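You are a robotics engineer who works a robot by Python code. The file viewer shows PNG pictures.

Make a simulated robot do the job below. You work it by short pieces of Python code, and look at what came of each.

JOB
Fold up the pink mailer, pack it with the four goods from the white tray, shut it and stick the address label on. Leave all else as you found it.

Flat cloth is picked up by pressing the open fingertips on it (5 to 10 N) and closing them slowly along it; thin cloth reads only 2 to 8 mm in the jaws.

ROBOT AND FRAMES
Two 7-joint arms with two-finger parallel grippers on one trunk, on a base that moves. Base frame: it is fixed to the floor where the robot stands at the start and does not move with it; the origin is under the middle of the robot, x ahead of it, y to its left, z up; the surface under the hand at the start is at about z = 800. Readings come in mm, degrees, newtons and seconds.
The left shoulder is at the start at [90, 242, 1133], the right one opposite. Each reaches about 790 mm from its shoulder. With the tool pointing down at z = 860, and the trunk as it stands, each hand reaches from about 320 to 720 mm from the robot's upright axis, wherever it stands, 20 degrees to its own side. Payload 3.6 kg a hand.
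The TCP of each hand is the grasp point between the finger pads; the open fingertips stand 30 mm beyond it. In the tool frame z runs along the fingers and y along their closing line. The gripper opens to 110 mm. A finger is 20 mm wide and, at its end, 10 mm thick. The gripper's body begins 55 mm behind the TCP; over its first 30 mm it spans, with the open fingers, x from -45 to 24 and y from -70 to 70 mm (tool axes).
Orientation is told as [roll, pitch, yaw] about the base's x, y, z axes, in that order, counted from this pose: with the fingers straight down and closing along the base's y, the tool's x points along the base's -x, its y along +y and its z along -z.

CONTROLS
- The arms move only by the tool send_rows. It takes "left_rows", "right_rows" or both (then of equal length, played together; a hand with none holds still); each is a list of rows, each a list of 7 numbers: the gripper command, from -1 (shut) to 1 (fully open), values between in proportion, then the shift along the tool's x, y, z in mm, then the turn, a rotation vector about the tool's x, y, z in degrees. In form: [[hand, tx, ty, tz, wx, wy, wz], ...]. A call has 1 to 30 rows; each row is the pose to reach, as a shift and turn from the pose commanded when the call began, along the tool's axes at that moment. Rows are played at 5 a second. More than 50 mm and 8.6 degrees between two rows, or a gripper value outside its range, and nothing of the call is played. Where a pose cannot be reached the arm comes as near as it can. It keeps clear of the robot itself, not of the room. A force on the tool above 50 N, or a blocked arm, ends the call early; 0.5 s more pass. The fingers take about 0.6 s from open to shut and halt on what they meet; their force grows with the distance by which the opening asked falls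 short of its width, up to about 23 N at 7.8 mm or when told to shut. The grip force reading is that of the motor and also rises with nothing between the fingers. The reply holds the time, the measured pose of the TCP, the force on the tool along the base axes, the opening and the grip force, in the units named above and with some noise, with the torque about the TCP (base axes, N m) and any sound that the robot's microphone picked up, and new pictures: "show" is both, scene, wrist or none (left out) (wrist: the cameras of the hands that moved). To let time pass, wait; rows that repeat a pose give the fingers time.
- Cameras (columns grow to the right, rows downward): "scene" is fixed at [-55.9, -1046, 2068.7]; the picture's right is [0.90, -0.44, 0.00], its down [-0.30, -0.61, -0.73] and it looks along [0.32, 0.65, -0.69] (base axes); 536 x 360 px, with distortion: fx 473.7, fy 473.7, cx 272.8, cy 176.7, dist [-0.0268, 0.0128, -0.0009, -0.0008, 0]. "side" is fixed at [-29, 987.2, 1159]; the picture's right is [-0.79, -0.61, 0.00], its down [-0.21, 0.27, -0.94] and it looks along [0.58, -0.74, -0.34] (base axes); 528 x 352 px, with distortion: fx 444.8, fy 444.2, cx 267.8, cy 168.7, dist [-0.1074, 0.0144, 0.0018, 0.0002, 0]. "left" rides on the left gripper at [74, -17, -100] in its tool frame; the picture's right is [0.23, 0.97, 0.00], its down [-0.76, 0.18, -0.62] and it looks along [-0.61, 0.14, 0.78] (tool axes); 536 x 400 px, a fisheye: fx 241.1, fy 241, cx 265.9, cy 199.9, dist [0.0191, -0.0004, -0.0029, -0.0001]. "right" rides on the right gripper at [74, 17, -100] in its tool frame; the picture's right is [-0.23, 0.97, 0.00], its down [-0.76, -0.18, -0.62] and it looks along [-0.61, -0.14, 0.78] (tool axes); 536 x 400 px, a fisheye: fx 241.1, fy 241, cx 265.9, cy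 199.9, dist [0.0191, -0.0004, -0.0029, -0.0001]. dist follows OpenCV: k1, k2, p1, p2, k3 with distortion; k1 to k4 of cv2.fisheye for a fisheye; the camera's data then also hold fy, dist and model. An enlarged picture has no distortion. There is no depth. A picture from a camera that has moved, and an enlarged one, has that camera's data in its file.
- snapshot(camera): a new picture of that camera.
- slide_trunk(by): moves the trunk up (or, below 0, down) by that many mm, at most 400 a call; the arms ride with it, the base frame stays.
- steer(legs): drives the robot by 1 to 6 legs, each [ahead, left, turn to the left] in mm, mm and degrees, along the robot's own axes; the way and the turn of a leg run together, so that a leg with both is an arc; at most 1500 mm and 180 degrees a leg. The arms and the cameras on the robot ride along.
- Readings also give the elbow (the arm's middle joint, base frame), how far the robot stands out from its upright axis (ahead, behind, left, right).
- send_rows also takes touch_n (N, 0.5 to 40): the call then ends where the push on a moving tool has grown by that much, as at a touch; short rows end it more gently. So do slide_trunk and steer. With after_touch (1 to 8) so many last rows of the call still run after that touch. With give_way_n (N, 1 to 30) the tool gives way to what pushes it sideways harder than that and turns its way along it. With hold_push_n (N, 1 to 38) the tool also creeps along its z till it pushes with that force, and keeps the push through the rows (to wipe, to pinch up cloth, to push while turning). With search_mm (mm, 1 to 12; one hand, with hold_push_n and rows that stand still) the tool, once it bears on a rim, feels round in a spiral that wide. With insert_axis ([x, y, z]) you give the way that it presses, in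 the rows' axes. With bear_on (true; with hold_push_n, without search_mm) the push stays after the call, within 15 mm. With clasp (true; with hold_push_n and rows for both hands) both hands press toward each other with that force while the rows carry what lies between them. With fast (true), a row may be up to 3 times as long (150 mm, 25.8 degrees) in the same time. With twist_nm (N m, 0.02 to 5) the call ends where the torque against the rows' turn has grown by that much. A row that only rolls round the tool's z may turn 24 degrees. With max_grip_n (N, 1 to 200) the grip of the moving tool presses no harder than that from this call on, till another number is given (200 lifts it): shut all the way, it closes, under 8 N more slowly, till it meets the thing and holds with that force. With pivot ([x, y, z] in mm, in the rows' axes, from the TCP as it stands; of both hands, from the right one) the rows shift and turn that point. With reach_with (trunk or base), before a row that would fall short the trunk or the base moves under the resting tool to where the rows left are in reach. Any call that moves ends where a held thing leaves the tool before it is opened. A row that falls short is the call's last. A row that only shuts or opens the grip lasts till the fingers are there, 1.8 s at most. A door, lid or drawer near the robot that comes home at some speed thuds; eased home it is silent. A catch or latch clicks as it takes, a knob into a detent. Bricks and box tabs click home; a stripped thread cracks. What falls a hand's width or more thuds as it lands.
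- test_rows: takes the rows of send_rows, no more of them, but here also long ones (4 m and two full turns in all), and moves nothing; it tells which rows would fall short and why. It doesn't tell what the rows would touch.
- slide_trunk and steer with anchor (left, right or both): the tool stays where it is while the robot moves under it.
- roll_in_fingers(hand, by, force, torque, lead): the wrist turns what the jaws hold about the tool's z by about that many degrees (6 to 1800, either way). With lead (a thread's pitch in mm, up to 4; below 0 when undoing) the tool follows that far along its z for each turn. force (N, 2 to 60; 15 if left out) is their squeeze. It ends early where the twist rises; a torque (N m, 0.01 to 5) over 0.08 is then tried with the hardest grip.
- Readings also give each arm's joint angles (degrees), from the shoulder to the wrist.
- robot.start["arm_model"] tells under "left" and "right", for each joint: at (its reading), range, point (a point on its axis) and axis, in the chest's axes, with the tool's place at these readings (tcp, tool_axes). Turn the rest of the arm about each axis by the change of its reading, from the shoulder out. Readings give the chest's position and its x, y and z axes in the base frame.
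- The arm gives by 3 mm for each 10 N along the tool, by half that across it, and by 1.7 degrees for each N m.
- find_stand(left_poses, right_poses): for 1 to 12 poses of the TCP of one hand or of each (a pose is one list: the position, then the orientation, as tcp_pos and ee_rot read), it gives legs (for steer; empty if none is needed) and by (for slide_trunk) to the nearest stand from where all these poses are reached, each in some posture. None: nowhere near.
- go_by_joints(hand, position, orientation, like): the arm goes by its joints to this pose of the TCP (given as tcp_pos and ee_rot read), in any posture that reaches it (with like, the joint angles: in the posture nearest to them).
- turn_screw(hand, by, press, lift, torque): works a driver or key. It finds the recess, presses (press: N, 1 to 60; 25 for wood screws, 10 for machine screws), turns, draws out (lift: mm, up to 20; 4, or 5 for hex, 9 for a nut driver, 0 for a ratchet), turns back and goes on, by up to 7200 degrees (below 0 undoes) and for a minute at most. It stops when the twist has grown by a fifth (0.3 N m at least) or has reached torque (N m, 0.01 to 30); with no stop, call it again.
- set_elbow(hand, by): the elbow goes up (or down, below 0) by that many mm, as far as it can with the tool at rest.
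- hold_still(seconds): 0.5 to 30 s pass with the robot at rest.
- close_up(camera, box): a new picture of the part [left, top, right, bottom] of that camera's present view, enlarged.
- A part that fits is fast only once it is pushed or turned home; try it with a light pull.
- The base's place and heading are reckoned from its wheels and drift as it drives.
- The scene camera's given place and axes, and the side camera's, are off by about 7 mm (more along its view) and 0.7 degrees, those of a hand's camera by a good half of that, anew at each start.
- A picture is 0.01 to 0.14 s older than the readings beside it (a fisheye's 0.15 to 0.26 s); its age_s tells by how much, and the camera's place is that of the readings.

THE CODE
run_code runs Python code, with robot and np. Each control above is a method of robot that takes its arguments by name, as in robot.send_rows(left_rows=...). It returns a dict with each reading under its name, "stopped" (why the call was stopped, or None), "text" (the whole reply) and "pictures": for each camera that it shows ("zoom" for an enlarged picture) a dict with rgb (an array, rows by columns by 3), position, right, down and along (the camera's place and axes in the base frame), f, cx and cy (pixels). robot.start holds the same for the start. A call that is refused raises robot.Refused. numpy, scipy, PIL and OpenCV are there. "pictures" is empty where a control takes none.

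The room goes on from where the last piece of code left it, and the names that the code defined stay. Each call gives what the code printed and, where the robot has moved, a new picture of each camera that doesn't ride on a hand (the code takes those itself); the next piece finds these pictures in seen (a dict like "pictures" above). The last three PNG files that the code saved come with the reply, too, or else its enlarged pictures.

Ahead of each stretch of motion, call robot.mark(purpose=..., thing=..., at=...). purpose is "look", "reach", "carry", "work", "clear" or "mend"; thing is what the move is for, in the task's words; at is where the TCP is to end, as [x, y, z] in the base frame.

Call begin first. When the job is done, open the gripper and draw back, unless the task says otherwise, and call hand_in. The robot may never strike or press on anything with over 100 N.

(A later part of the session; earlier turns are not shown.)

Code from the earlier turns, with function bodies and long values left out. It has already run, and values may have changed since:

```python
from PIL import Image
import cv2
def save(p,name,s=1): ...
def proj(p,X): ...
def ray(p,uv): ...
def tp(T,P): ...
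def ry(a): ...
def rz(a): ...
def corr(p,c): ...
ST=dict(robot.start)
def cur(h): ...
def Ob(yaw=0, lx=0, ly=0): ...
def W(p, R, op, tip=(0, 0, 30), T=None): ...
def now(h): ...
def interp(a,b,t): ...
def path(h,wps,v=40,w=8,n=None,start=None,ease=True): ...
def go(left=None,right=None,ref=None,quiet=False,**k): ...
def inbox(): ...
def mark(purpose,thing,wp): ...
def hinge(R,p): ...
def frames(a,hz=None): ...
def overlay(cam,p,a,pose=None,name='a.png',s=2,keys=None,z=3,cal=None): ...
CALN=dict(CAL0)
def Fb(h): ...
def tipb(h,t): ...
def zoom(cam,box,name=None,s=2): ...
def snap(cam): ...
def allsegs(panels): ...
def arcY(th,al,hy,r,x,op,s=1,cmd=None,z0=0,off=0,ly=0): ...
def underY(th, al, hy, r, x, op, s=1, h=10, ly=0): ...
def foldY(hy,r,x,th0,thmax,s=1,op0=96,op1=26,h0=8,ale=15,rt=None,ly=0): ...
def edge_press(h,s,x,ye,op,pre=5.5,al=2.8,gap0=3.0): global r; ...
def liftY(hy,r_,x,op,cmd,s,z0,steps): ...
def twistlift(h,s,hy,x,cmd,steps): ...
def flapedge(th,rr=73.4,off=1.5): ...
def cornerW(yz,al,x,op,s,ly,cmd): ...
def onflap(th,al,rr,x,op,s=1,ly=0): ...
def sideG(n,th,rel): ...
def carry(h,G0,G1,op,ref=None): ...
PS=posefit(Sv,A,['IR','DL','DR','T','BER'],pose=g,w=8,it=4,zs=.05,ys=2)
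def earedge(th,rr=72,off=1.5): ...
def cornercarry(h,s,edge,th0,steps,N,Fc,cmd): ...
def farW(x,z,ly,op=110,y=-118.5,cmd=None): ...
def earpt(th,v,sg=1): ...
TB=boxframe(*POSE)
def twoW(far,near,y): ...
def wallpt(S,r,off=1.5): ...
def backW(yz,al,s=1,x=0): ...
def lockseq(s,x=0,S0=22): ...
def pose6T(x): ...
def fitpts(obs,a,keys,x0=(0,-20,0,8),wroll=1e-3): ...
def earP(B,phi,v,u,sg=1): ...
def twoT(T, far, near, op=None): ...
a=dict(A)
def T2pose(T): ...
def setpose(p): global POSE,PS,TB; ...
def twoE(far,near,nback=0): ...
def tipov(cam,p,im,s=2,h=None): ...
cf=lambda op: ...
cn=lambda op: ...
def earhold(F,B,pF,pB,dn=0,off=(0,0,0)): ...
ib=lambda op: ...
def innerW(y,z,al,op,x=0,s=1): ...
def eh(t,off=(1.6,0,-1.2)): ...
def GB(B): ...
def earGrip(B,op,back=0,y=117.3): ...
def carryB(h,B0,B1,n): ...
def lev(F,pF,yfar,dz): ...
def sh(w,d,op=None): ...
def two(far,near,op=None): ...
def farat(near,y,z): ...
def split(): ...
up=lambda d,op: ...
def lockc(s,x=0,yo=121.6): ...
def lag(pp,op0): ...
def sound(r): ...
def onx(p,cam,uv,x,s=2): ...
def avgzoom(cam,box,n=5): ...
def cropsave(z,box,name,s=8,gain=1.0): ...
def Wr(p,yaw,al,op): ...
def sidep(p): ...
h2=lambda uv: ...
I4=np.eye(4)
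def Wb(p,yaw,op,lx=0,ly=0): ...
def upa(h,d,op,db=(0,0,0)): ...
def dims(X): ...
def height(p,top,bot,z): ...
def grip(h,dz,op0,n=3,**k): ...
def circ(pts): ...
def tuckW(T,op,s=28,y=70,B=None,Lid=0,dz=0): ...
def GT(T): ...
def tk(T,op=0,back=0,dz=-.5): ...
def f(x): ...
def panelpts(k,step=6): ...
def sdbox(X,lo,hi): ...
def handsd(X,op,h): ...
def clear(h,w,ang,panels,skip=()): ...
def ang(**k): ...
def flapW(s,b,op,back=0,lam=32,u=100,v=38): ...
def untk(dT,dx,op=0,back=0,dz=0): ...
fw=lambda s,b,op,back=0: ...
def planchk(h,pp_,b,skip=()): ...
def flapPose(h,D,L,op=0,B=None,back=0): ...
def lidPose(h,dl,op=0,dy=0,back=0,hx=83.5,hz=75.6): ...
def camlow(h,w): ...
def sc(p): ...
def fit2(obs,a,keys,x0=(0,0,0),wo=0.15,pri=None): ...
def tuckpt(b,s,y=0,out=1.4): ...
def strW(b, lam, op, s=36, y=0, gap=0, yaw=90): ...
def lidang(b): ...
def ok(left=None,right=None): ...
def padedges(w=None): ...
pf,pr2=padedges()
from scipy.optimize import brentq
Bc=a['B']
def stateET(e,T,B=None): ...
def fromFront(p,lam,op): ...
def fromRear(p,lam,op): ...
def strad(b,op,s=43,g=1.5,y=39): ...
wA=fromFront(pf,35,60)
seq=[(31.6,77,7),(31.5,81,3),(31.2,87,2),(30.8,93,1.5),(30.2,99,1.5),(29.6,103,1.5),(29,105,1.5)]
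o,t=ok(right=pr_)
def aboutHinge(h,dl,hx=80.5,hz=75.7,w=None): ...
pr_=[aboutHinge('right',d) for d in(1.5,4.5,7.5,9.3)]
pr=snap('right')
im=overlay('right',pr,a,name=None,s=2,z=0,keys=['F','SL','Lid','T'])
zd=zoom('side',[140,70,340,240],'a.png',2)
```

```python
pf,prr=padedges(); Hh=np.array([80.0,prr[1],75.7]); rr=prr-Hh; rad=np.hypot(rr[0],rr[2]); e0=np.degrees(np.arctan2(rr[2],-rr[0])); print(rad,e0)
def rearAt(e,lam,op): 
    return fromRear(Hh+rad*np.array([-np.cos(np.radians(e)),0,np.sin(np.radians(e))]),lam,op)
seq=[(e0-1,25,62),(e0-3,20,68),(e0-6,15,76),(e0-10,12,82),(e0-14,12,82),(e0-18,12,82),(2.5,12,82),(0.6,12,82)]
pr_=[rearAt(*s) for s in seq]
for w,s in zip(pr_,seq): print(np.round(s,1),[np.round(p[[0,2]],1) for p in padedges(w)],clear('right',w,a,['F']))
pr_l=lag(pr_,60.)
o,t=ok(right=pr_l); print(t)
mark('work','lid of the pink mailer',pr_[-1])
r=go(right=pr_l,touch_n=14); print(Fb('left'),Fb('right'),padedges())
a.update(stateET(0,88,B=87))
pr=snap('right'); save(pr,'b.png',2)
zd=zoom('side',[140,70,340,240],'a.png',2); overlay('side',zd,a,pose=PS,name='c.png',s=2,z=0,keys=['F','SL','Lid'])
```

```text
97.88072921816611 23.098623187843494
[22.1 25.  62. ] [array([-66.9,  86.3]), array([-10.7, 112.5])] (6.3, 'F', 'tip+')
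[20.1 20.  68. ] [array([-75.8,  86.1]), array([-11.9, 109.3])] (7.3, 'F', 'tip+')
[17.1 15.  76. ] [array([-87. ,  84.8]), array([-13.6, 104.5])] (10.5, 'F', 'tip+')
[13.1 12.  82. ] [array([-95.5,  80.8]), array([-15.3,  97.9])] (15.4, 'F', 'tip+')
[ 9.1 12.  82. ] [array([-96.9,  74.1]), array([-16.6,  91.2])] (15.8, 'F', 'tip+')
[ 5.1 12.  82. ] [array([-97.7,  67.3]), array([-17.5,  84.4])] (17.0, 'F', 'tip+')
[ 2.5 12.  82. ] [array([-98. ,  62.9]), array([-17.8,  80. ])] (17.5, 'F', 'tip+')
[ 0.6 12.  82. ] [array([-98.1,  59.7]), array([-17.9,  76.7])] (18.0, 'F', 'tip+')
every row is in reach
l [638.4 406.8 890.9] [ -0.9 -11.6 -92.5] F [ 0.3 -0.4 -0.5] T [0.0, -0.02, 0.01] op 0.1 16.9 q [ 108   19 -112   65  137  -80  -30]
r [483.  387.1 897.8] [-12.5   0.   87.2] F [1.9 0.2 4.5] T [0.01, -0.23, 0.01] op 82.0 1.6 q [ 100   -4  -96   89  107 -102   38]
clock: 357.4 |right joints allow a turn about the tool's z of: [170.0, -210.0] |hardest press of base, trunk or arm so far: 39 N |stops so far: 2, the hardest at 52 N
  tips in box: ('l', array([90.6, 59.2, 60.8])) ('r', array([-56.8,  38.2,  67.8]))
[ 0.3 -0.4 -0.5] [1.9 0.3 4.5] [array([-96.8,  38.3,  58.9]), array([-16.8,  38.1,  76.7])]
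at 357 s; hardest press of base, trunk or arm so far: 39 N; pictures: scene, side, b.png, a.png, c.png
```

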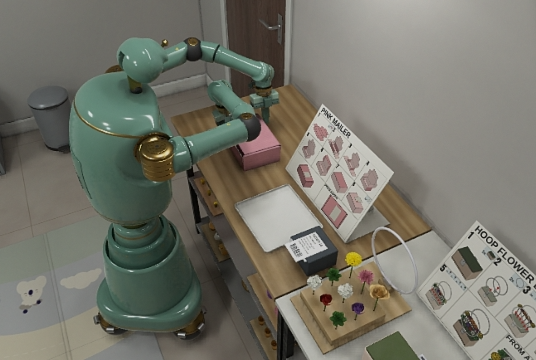

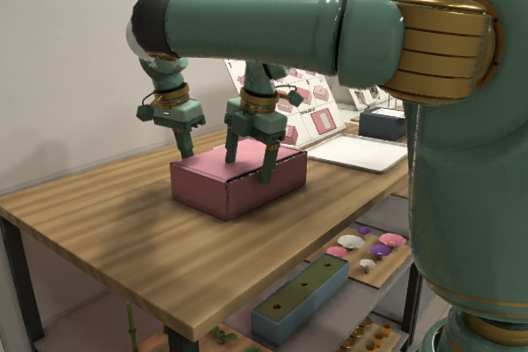

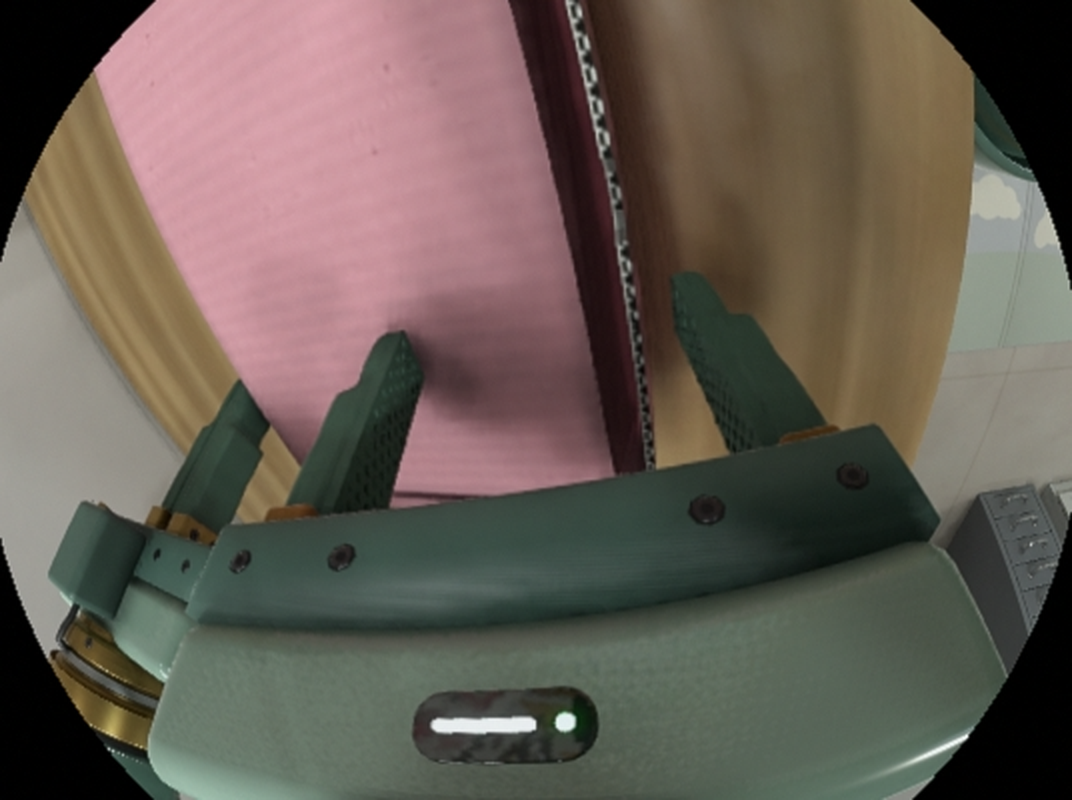

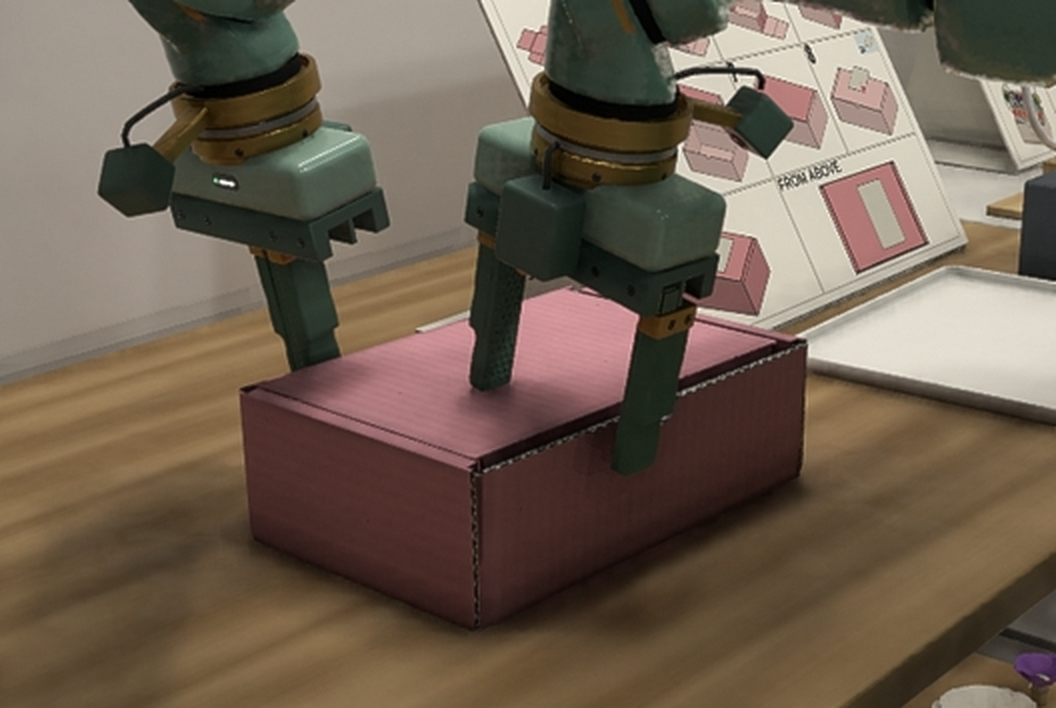

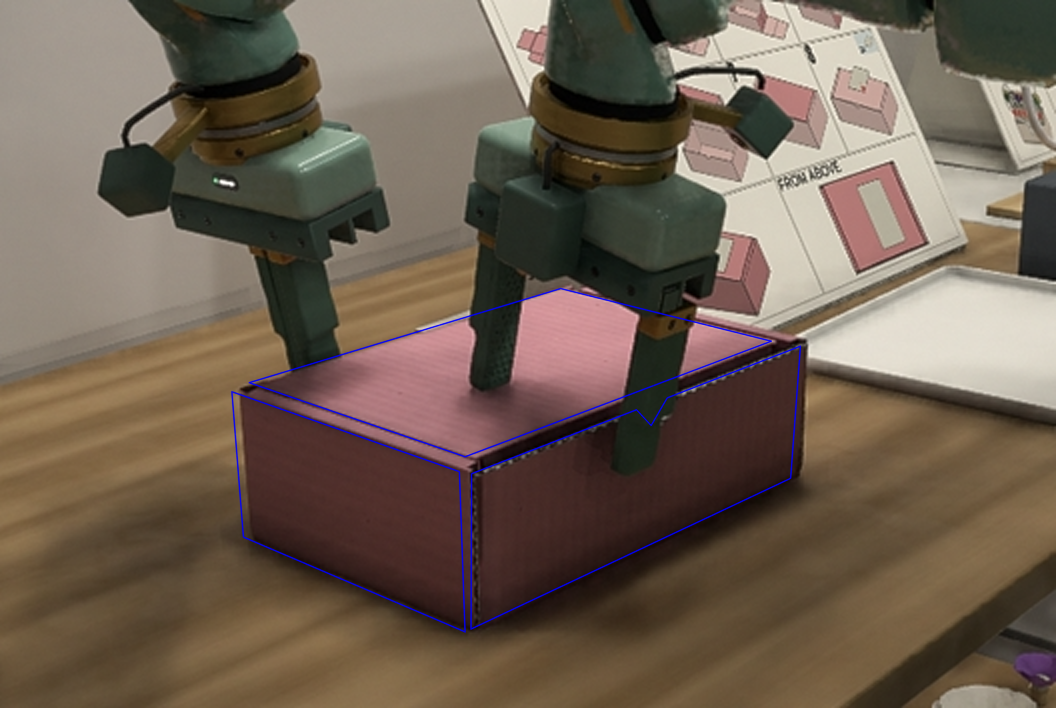

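```python
pl=snap('left')
zd2=avgzoom('side',[175,130,315,230],4); save(zd2,'a.png',2)
zs=sc(avgzoom('scene',[215,110,295,180],4)); save(zs,'b.png',2)
im=overlay('left',pl,a,name=None,s=2,z=0,keys=['B','SL','Lid']); tipov('left',pl,im); 
im2=overlay('right',pr,a,name=None,s=2,z=0,keys=['F','SL','Lid']); tipov('right',pr,im2); Image.fromarray(np.hstack([im,im2])).save('c.png')
```

```text
at 357 s; hardest press of base, trunk or arm so far: 39 N; pictures: a.png, b.png
```

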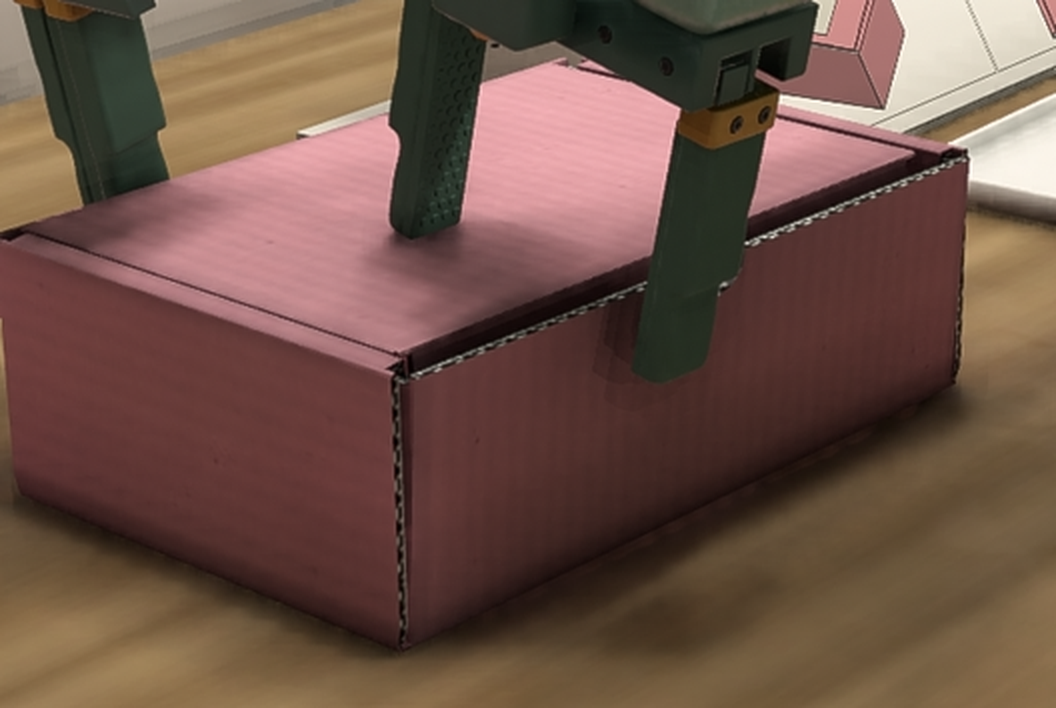

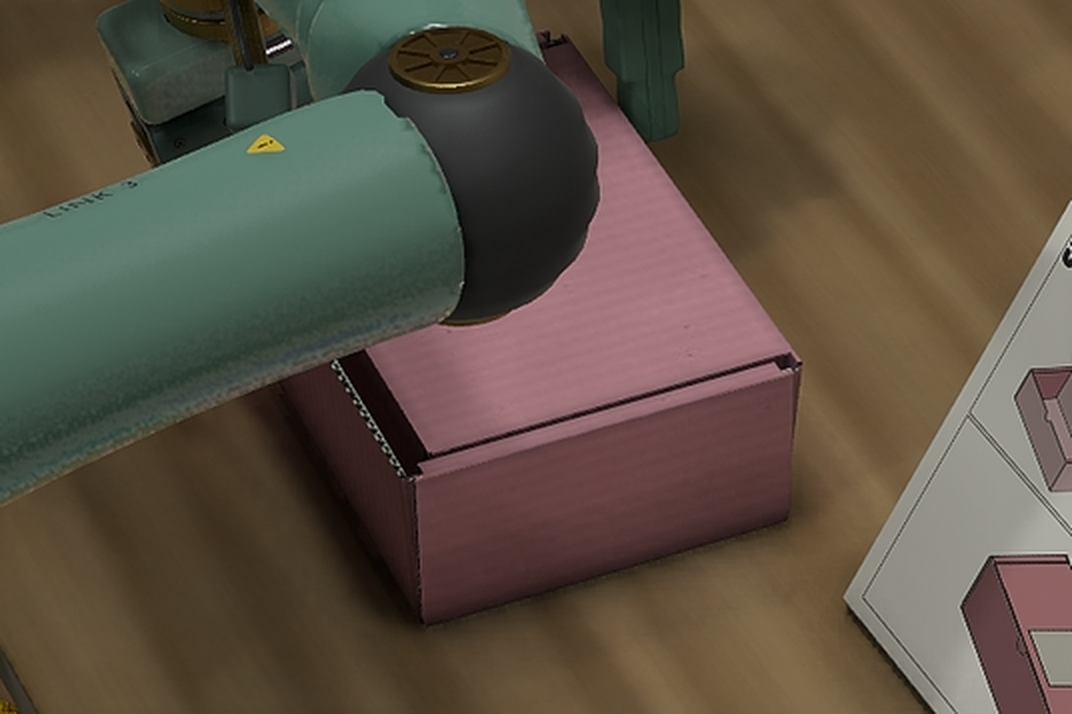

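```python
obs=[('side',zd2,2,'SL',(-77.6,119,0),(399,652)),('side',zd2,2,'SL',(77.6,119,0),(17,492)),('side',zd2,2,'SL',(-77.6,195.5,0),(390,372)),('side',zd2,2,'SR',(-77.6,-119,0),(956,383)),
('side',zd2,2,'F',(-150,116.8,1.5),(412,379)),('side',zd2,2,'F',(-150,-116.8,1.5),(968,158)),('side',zd2,2,'Lid',(299,108.5,0),(405,353)),('side',zd2,2,'Lid',(299,-108.5,0),(914,153)),('side',zd2,2,'Lid',(150.5,-108.5,0),(562,62)),
('scene',zs,2,'SR',(-77.6,-119,0),(425,624)),('scene',zs,2,'SR',(77.6,-119,0),(780,521)),('scene',zs,2,'SR',(-77.6,-195.5,0),(416,478)),('scene',zs,2,'Lid',(299,-108.5,0),(428,453)),('scene',zs,2,'B',(150.5,-116.8,0),(801,362)),('scene',zs,2,'F',(-150,-116.8,1.5),(402,474))]
p_,d_,o_=fit2(obs,ang(B=86,Lid=94,F=86),['B','Lid','F']); print(p_)
setpose(p_); a.update(d_); a['T']=84; print(lidang(a)); inbox(); print(padedges(),tipb('left',(0,-10,16)))
M=frames(a); print('hinge',tp(M['Lid'],(150.5,0,1.5)),'C',tp(M['Lid'],(299,0,1.5)),'F top',tp(M['F'],(-150,0,0)),'F at 60',tp(M['F'],(-135,0,0)))
im=overlay('left',pl,a,name=None,s=2,z=0,keys=['B','SL','Lid']); tipov('left',pl,im); Image.fromarray(im).save('a.png')
im2=overlay('right',pr,a,name=None,s=2,z=0,keys=['F','SL','Lid']); tipov('right',pr,im2); Image.fromarray(im2).save('b.png')
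```

```text
[-3.6 -2.4  0.3  2.  -3.1 -1.6] {'B': 86.5, 'Lid': 93.8, 'F': 86.3} res [0.5 0.8 0.5 1.  0.2 0.6 1.5 1.  2.7 0.6 3.7 1.1 0.3 1.7 1.3]
[540.8 343.7  -2.3 800.7]
-0.3030823555250066
  tips in box: ('l', array([94.5, 61. , 60.8])) ('r', array([-53. ,  40.9,  67.8]))
[array([-93. ,  41.3,  58.9]), array([-13. ,  40.6,  76.7])] [84.7 63.8 74.7]
hinge [80.5  0.  75.9] C [-68.    0.   75.1] F top [-82.3   0.   75.2] F at 60 [-81.4   0.   60.3]
at 357 s; hardest press of base, trunk or arm so far: 39 N; pictures: a.png, b.png
```

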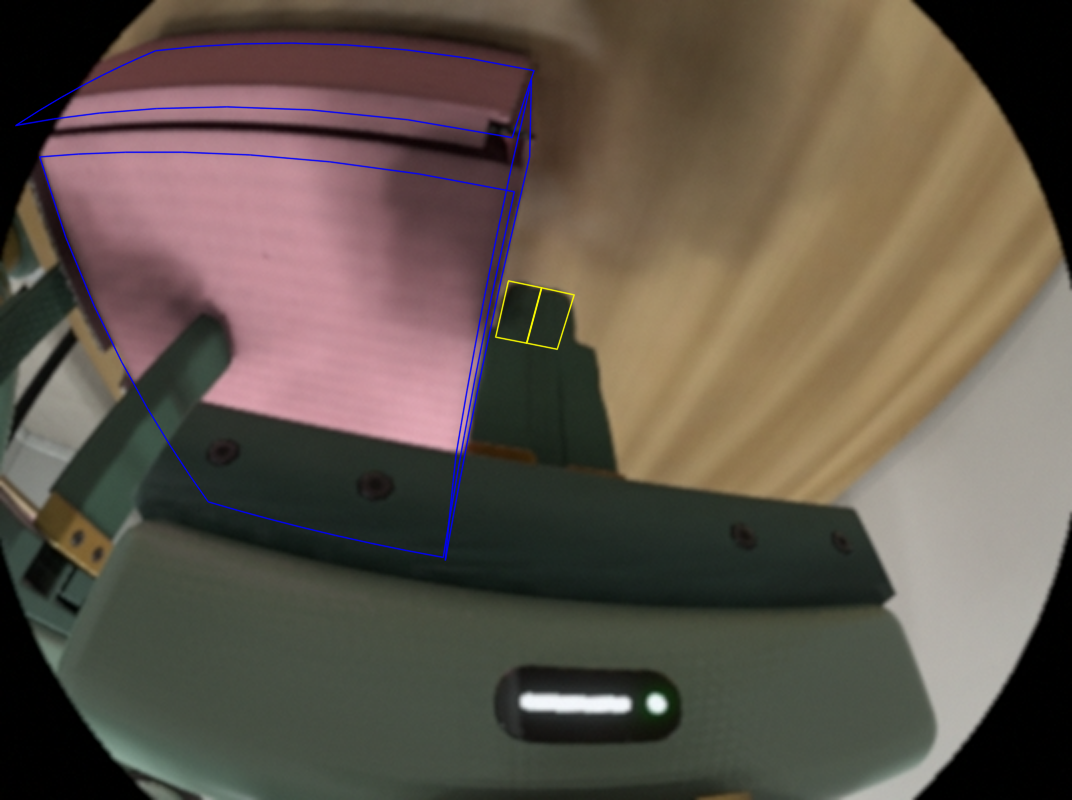

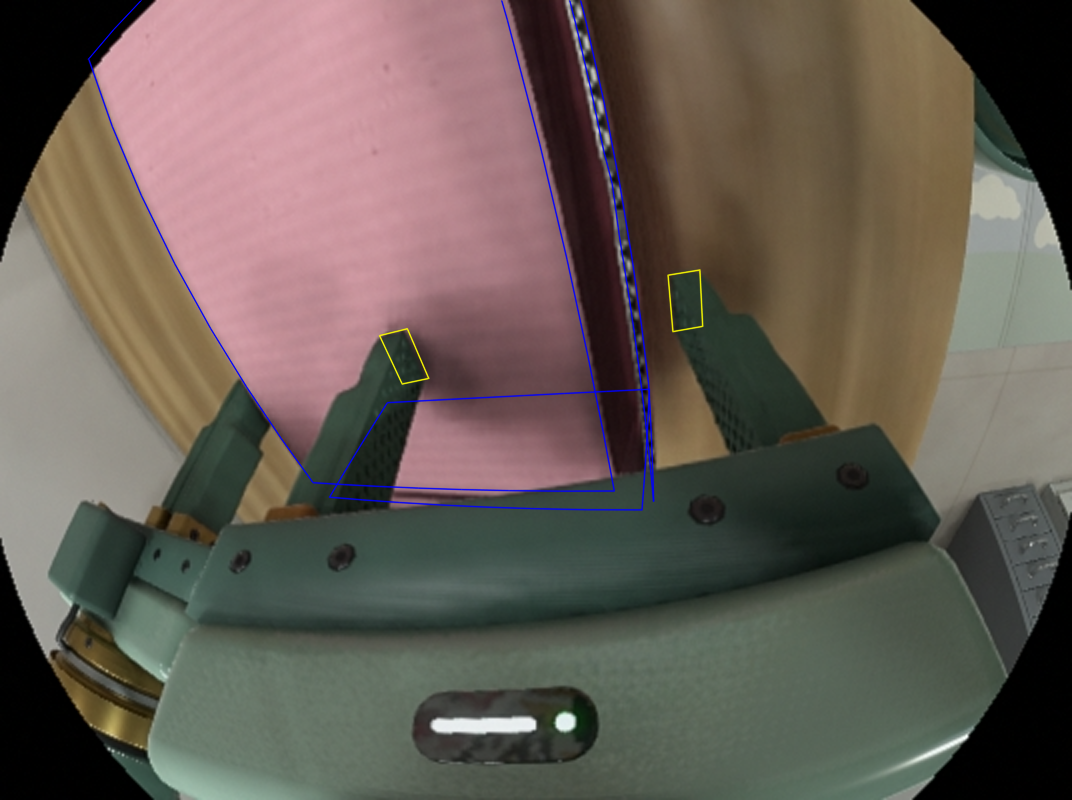

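```python
zq=avgzoom('scene',[275,215,350,285],5); save(zq,'a.png',2)
zc=avgzoom('scene',[305,160,385,240],5); save(zc,'b.png',2)
ze=avgzoom('side',[345,95,425,150],5); save(ze,'c.png',2)
```

```text
at 357 s; hardest press of base, trunk or arm so far: 39 N; pictures: a.png, b.png, c.png
```

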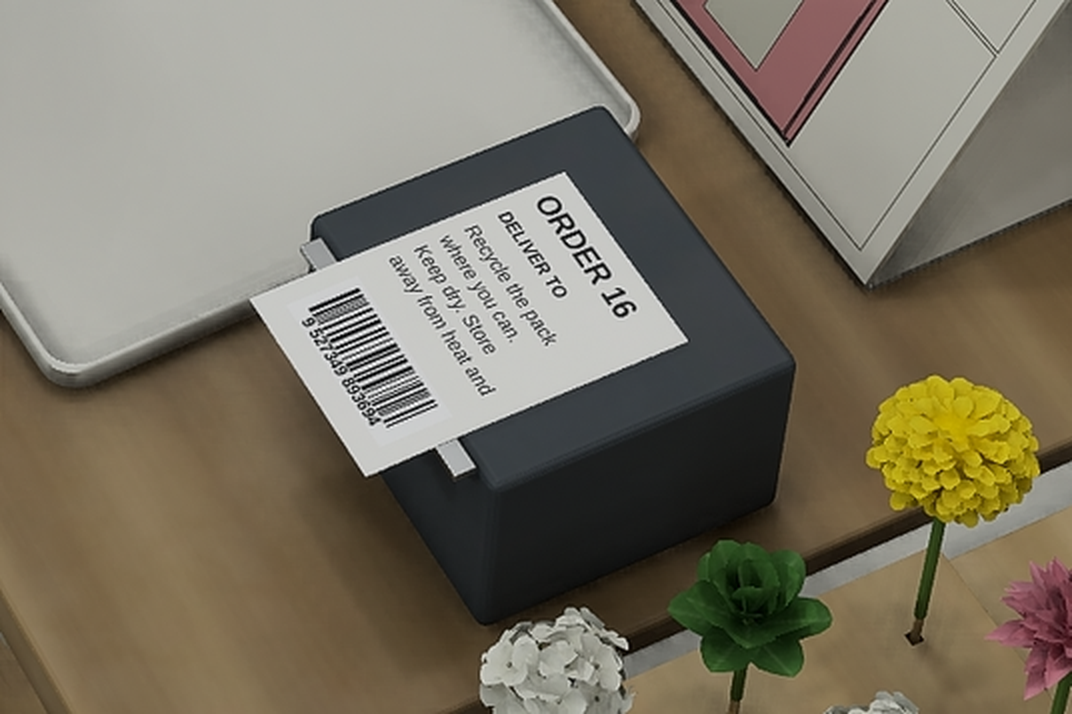

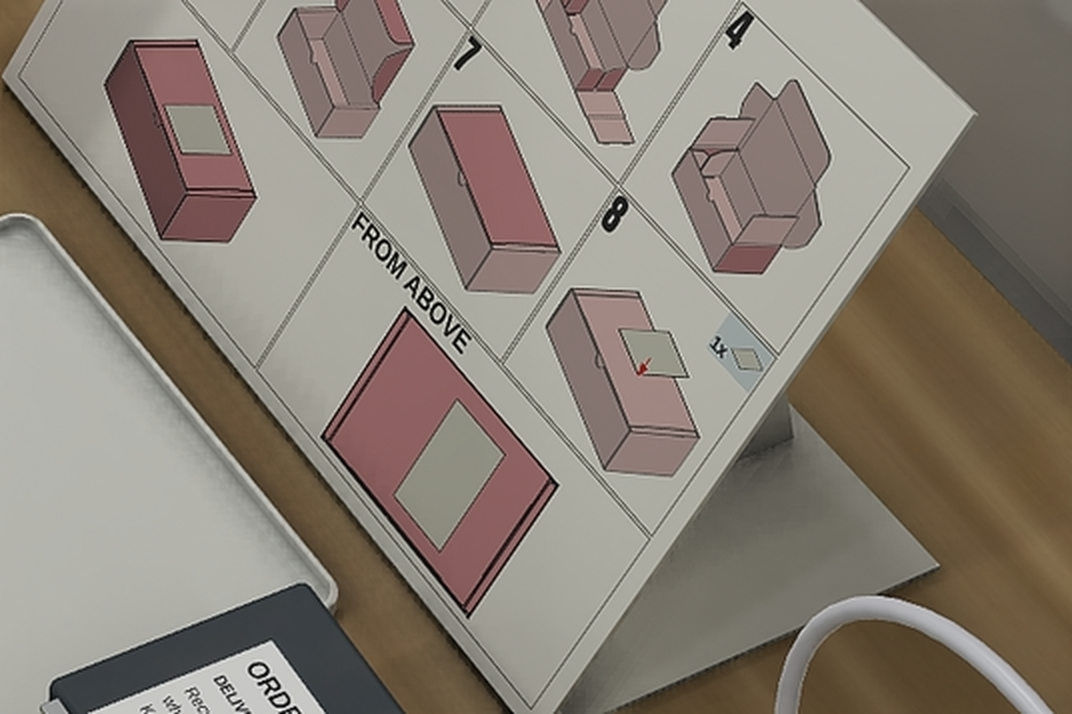

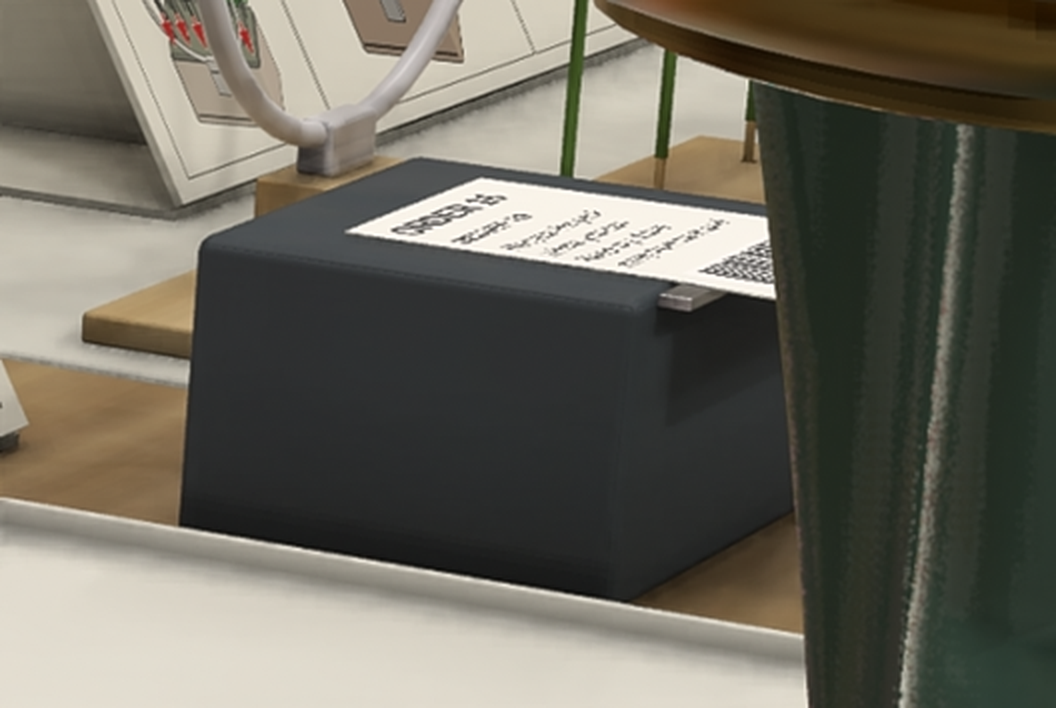

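```python
def rayS(p,uv,s=2): return ray(p,(np.array(uv)+.5)/s-.5)
zqs=sc(zq); zes=sidep(ze)
def tri2(r1,r2):
    A=np.zeros((3,3)); b=np.zeros(3)
    for o,d in(r1,r2): Q=np.eye(3)-np.outer(d,d); A+=Q; b+=Q@o
    X=np.linalg.solve(A,b); return X,[round(float(np.linalg.norm(np.cross(X-o,d))),1) for o,d in(r1,r2)]
for n,u1,u2 in[('BL',(565,171),(346,232)),('BR',(688,341),(484,178)),('bar',(300,246),(690,301))]:
    print(n,tri2(rayS(zqs,u1),rayS(zes,u2)))
def onz(r,z): o,d=r; return o+d*(z-o[2])/d[2]
LAB={n:onz(rayS(zqs,u),875) for n,u in dict(FL=(250,298),FR=(367,477),BR=(688,341),BL=(565,171),barL=(300,246),barR=(454,474),barR2=(474,467)).items()}
print(LAB); print([round(float(np.linalg.norm(LAB[i]-LAB[j])),1) for i,j in(('FL','FR'),('BL','BR'),('FL','BL'),('FR','BR'))])
print('dispenser bottom',onz(rayS(zqs,(484,625)),800.7),onz(rayS(zqs,(776,503)),800.7))
e=(LAB['BL']+LAB['BR']-LAB['FL']-LAB['FR'])/2; print(np.degrees(np.arctan2(e[1],e[0])))
print('tray corner',onz(rayS(zqs,(62,385)),805))
```

```text
BL (array([ 520.7, -213.9,  875. ]), [1.2, 1.2])
BR (array([ 520.9, -290.4,  874.9]), [1.4, 1.4])
bar (array([ 431.1, -202.1,  873.6]), [1.9, 1.9])
{'FL': array([ 404.7, -215.8,  875. ]), 'FR': array([ 405. , -292.7,  875. ]), 'BR': array([ 519.3, -291.3,  875. ]), 'BL': array([ 519.4, -214.7,  875. ]), 'barL': array([ 428.6, -204.2,  875. ]), 'barR': array([ 429.2, -303.5,  875. ]), 'barR2': array([ 435.9, -303.9,  875. ])}
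[76.9, 76.6, 114.7, 114.3]
dispenser bottom [ 439.3 -311.8  800.7] [ 546.2 -312.5  800.7]
0.6346159603235945
tray corner [ 359.8 -171.4  805. ]
at 357 s; hardest press of base, trunk or arm so far: 39 N; pictures: none, as the robot has not moved
```

```python
ps=sc(snap('scene'))
for n,uv,zz in[('stand corner',(581,600),802),('white base',(631,603),830),('white head',(629,564),915),('green head',(667,549),915),('red head',(651,598),915),('table corner',(551,598),800.7)]:
    print(n,onz(rayS(ps,uv),zz))
LY=-253.2; LZ=875
def labW(x,z,lean,op,y=LY,yaw=0.6):
    return W((x,y,z),rz(yaw)@Ob(90,0,-lean),op,T=I4)
wpre=labW(385,LZ+3,85,36)
P,R=cur('right')
r1=(P+np.array([-4,0,42.]),R,82.)
r2=Wb((500,200,935),90,60,0,-15)
r3=Wb((510,0,935),90,45,0,-28)
r4=Wb((450,-170,925),90,36,0,-55)
r5=labW(385,900,76,36,y=-245)
pp=path('right',[r1,r2,r3,r4,r5,wpre],v=45,w=7.5)
print(len(pp),planchk('right',pp[1:],a)[2]); print(ok(right=pp)[1])
print(ok(right=pp+[labW(405,LZ+1,85,36),labW(423,LZ,85,36)])[1])
def lowest(w):
    X=np.array([[x,y,z] for x in(-45,24) for y in(-70,70) for z in(-55,-105)]); return (w[0]+X@w[1].T)[:,2].min()
print([round(lowest(w)) for w in pp],lowest(labW(423,LZ,85,36)))
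```

```text
stand corner [ 349.5 -364.2  802. ]
white base [ 405.2 -417.2  830. ]
white head [ 403.5 -403.8  915. ]
green head [ 466.2 -406.   915. ]
red head [ 403.  -466.4  915. ]
table corner [ 310.3 -340.   800.7]
19 [29.7, 33.3, 37.4, 41.7, 54.2, 85.3, 124.4, 166.1, 208.1, 240.1, 274.9, 312.5, 351.9, 385.4, 415.1, 446.2, 458.7, 461.6]
every row is in reach
every row is in reach
[958, 981, 986, 991, 995, 998, 993, 988, 983, 978, 966, 952, 937, 923, 903, 881, 859, 831, 816] 812.6746092671287
at 357 s; hardest press of base, trunk or arm so far: 39 N; pictures: scene, side
```

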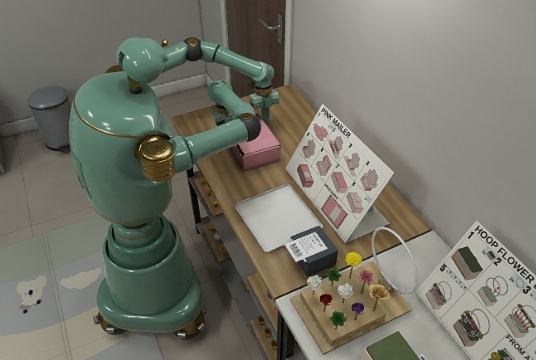

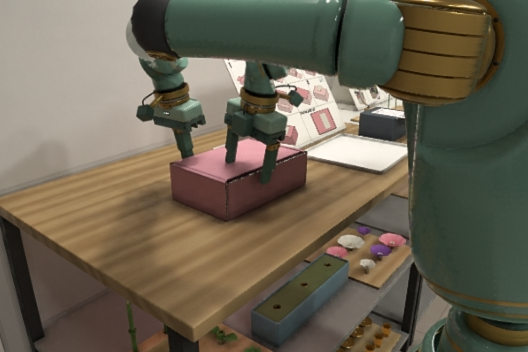

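```python
r1=(P+np.array([-4,-8,42.]),R,76.)
q=path('right',[r1],n=3)
mark('clear','lid of the pink mailer',r1)
r=go(right=q)
zd3=avgzoom('side',[175,130,315,230],3); save(zd3,'a.png',2)
pl=snap('left'); save(pl,'b.png',2)
```

```text
l [638.5 406.7 890.9] [ -0.9 -11.6 -92.4] F [0.4 0.4 0.7] T [-0.03, 0.0, -0.04] op 0.1 16.4 q [ 108   19 -112   65  137  -80  -30]
r [479.2 380.4 939.3] [-11.8   0.3  87.2] F [ 0.3 -0.5 -0.4] T [0.01, 0.02, -0.02] op 76.3 0.0 q [ 106   -2  -94   91  115 -105   40]
clock: 358.5 |right joints allow a turn about the tool's z of: [170.0, -230.0] |hardest press of base, trunk or arm so far: 39 N |stops so far: 2, the hardest at 52 N
  tips in box: ('l', array([94.6, 60.9, 60.8])) ('r', array([-56.9,  33.9, 109.2]))
at 358 s; hardest press of base, trunk or arm so far: 39 N; pictures: scene, side, a.png, b.png
```

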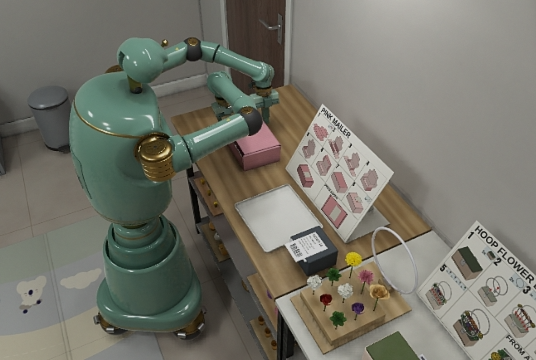

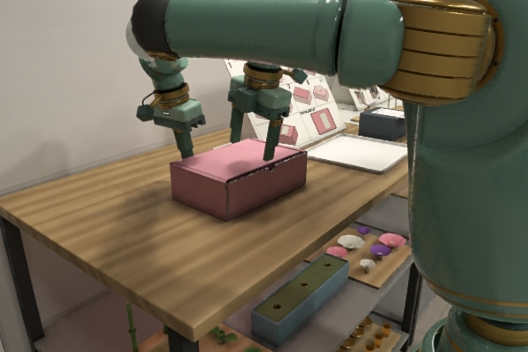

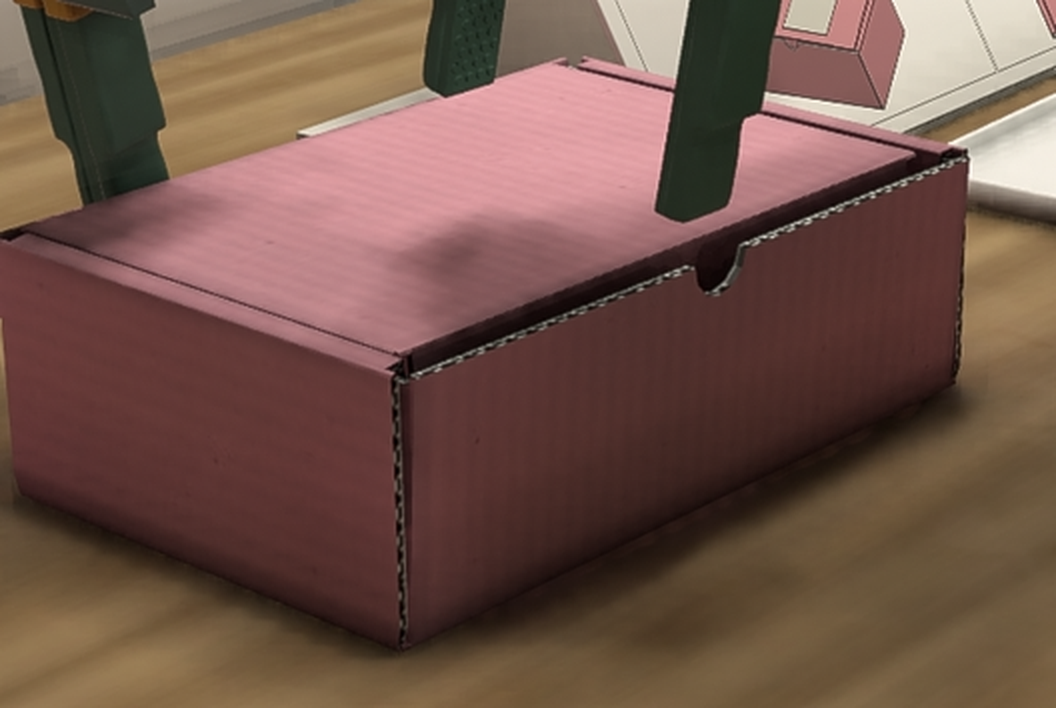

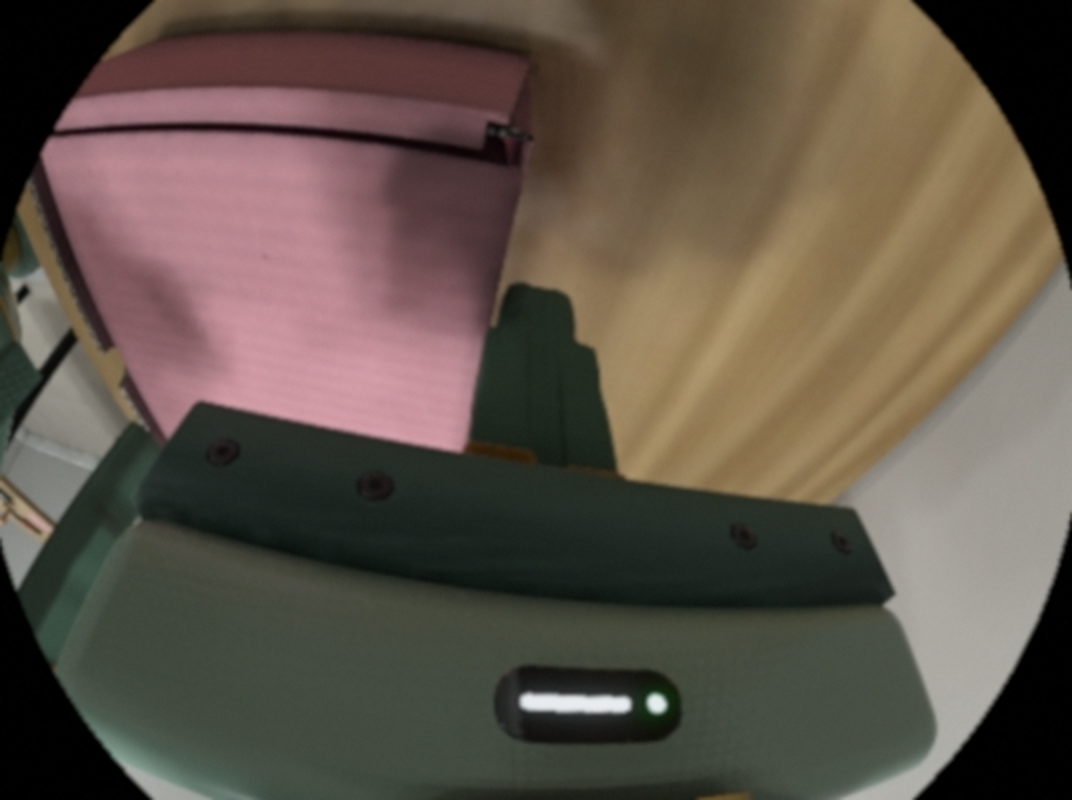

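```python
r4=Wb((438,-150,930),90,36,0,-54)
r5=labW(380,908,75,36,y=-238)
wpre=labW(386,LZ+4,84,36)
pp=path('right',[r2,r3,r4,r5,wpre],v=45,w=7.5)
o,t=ok(right=pp); print(len(pp),t,planchk('right',pp,a)[2][:6])
if o:
    mark('reach','address label',wpre)
    r=go(right=pp); print(ST['right_elbow'])
    pr=snap('right'); im=cv2.resize(pr['rgb'],None,fx=2,fy=2,interpolation=cv2.INTER_CUBIC); tipov('right',pr,im)
    def drawlab(im,pc,L,s=2):
        X=np.concatenate([np.linspace(L[i],L[j],8) for i,j in(('FL','FR'),('FR','BR'),('BR','BL'),('BL','FL'))]); uv=(proj(pc,X)+.5)*s-.5
        cv2.polylines(im,[np.round(uv*16).astype(np.int32)],False,(255,0,0),1,cv2.LINE_AA,4)
    drawlab(im,corr(pr,CALN['right']),LAB); Image.fromarray(im).save('a.png')
    z=zoom('scene',[230,200,360,310],'b.png',2)
```

```text
18 every row is in reach [29.1, 33.2, 37.4, 41.8, 54.1, 84.2]
l [638.  406.8 892.1] [ -0.9 -11.6 -92.7] F [ 0.9  0.3 -0.3] T [0.01, 0.02, -0.01] op 0.1 16.4 q [ 108   19 -112   65  137  -80  -30]
r [ 354.8 -254.8  879.7] [-84.4  -0.1  90.5] F [ 0.6 -0.1  0.7] T [-0.01, 0.03, 0.01] op 35.5 0.1 q [ 131  143 -138  110   -9   25  -40]
clock: 363.2 |right joints allow a turn about the tool's z of: [280.0, -150.0] |hardest press of base, trunk or arm so far: 39 N |stops so far: 2, the hardest at 52 N
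  tips in box: ('l', array([94.1, 60.9, 62. ])) ('r', array([-131.6, -604.1,   76.1]))
[-105.1, -149.4, 993.4]
at 363 s; hardest press of base, trunk or arm so far: 39 N; pictures: scene, side, a.png, b.png
```

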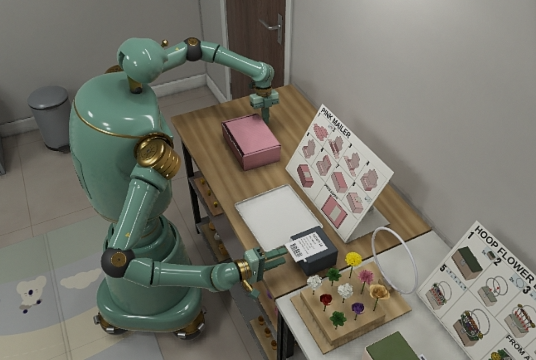

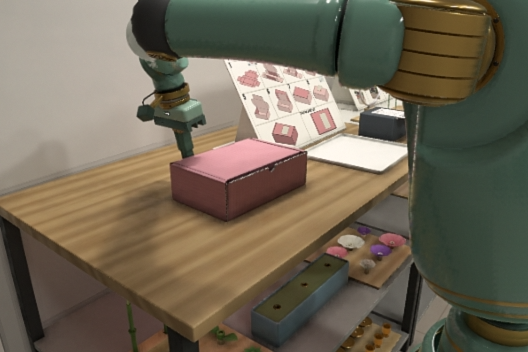

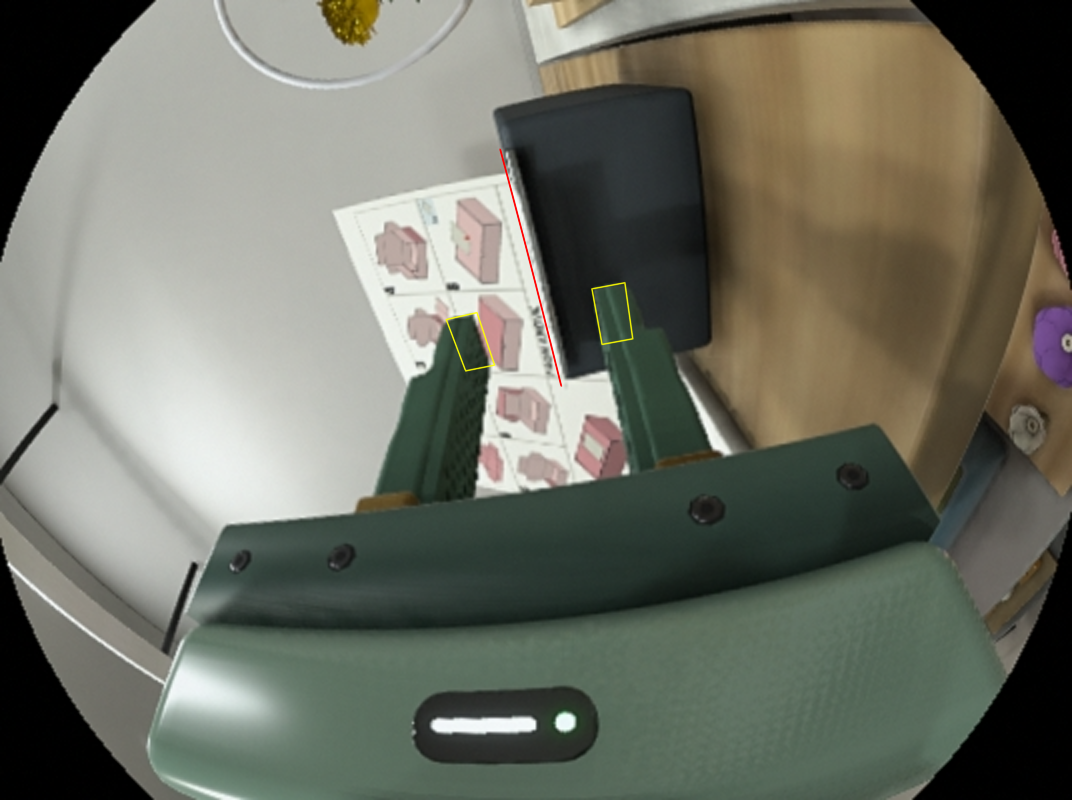

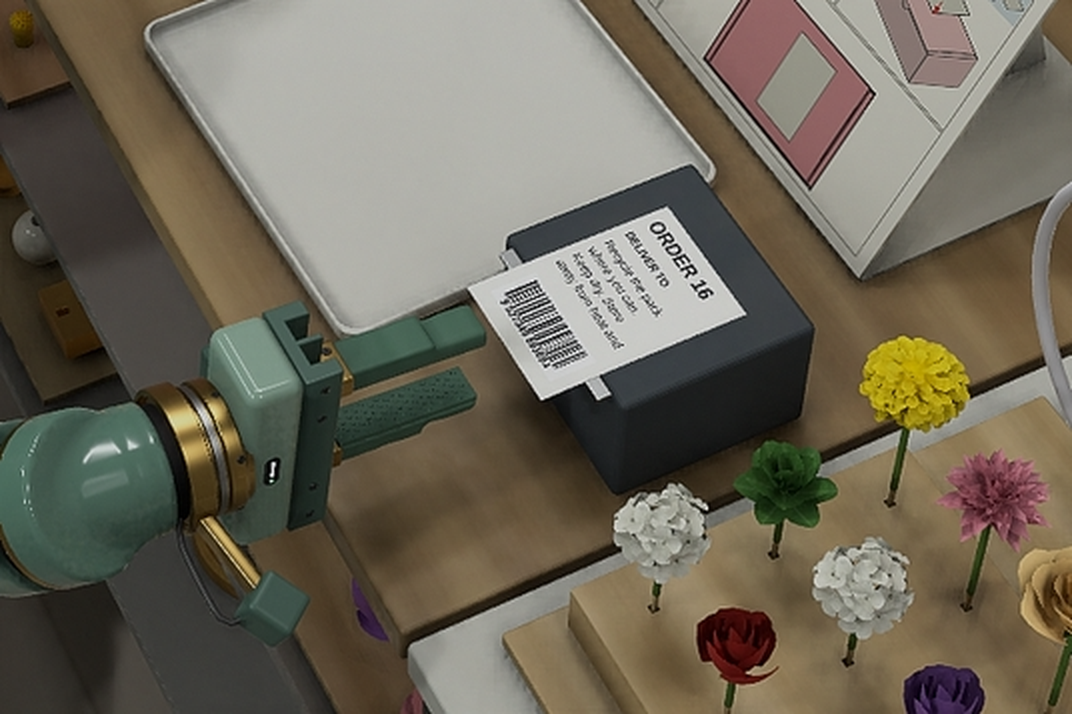

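```python
zr=avgzoom('right',[200,50,350,200],4); im=np.ascontiguousarray(cv2.resize(zr['rgb'],None,fx=2,fy=2,interpolation=cv2.INTER_CUBIC)); Image.fromarray(im).save('a.png')
zq2=sc(avgzoom('scene',[260,220,330,280],4)); im=np.ascontiguousarray(cv2.resize(zq2['rgb'],None,fx=2,fy=2,interpolation=cv2.INTER_CUBIC)); tipov('scene',zq2,im,h='right'); drawlab(im,zq2,LAB); Image.fromarray(im).save('b.png')
pc=corr(zr,CALN['right']); print({k:np.round((proj(pc,v[None])[0]+.5)*2-.5) for k,v in LAB.items()})
```

```text
{'FL': array([ 552., 1027.]), 'FR': array([401., 417.]), 'BR': array([360., 248.]), 'BL': array([468., 686.]), 'barL': array([544., 994.]), 'barR': array([362., 256.]), 'barR2': array([358., 242.])}
at 363 s; hardest press of base, trunk or arm so far: 39 N; pictures: a.png, b.png
```

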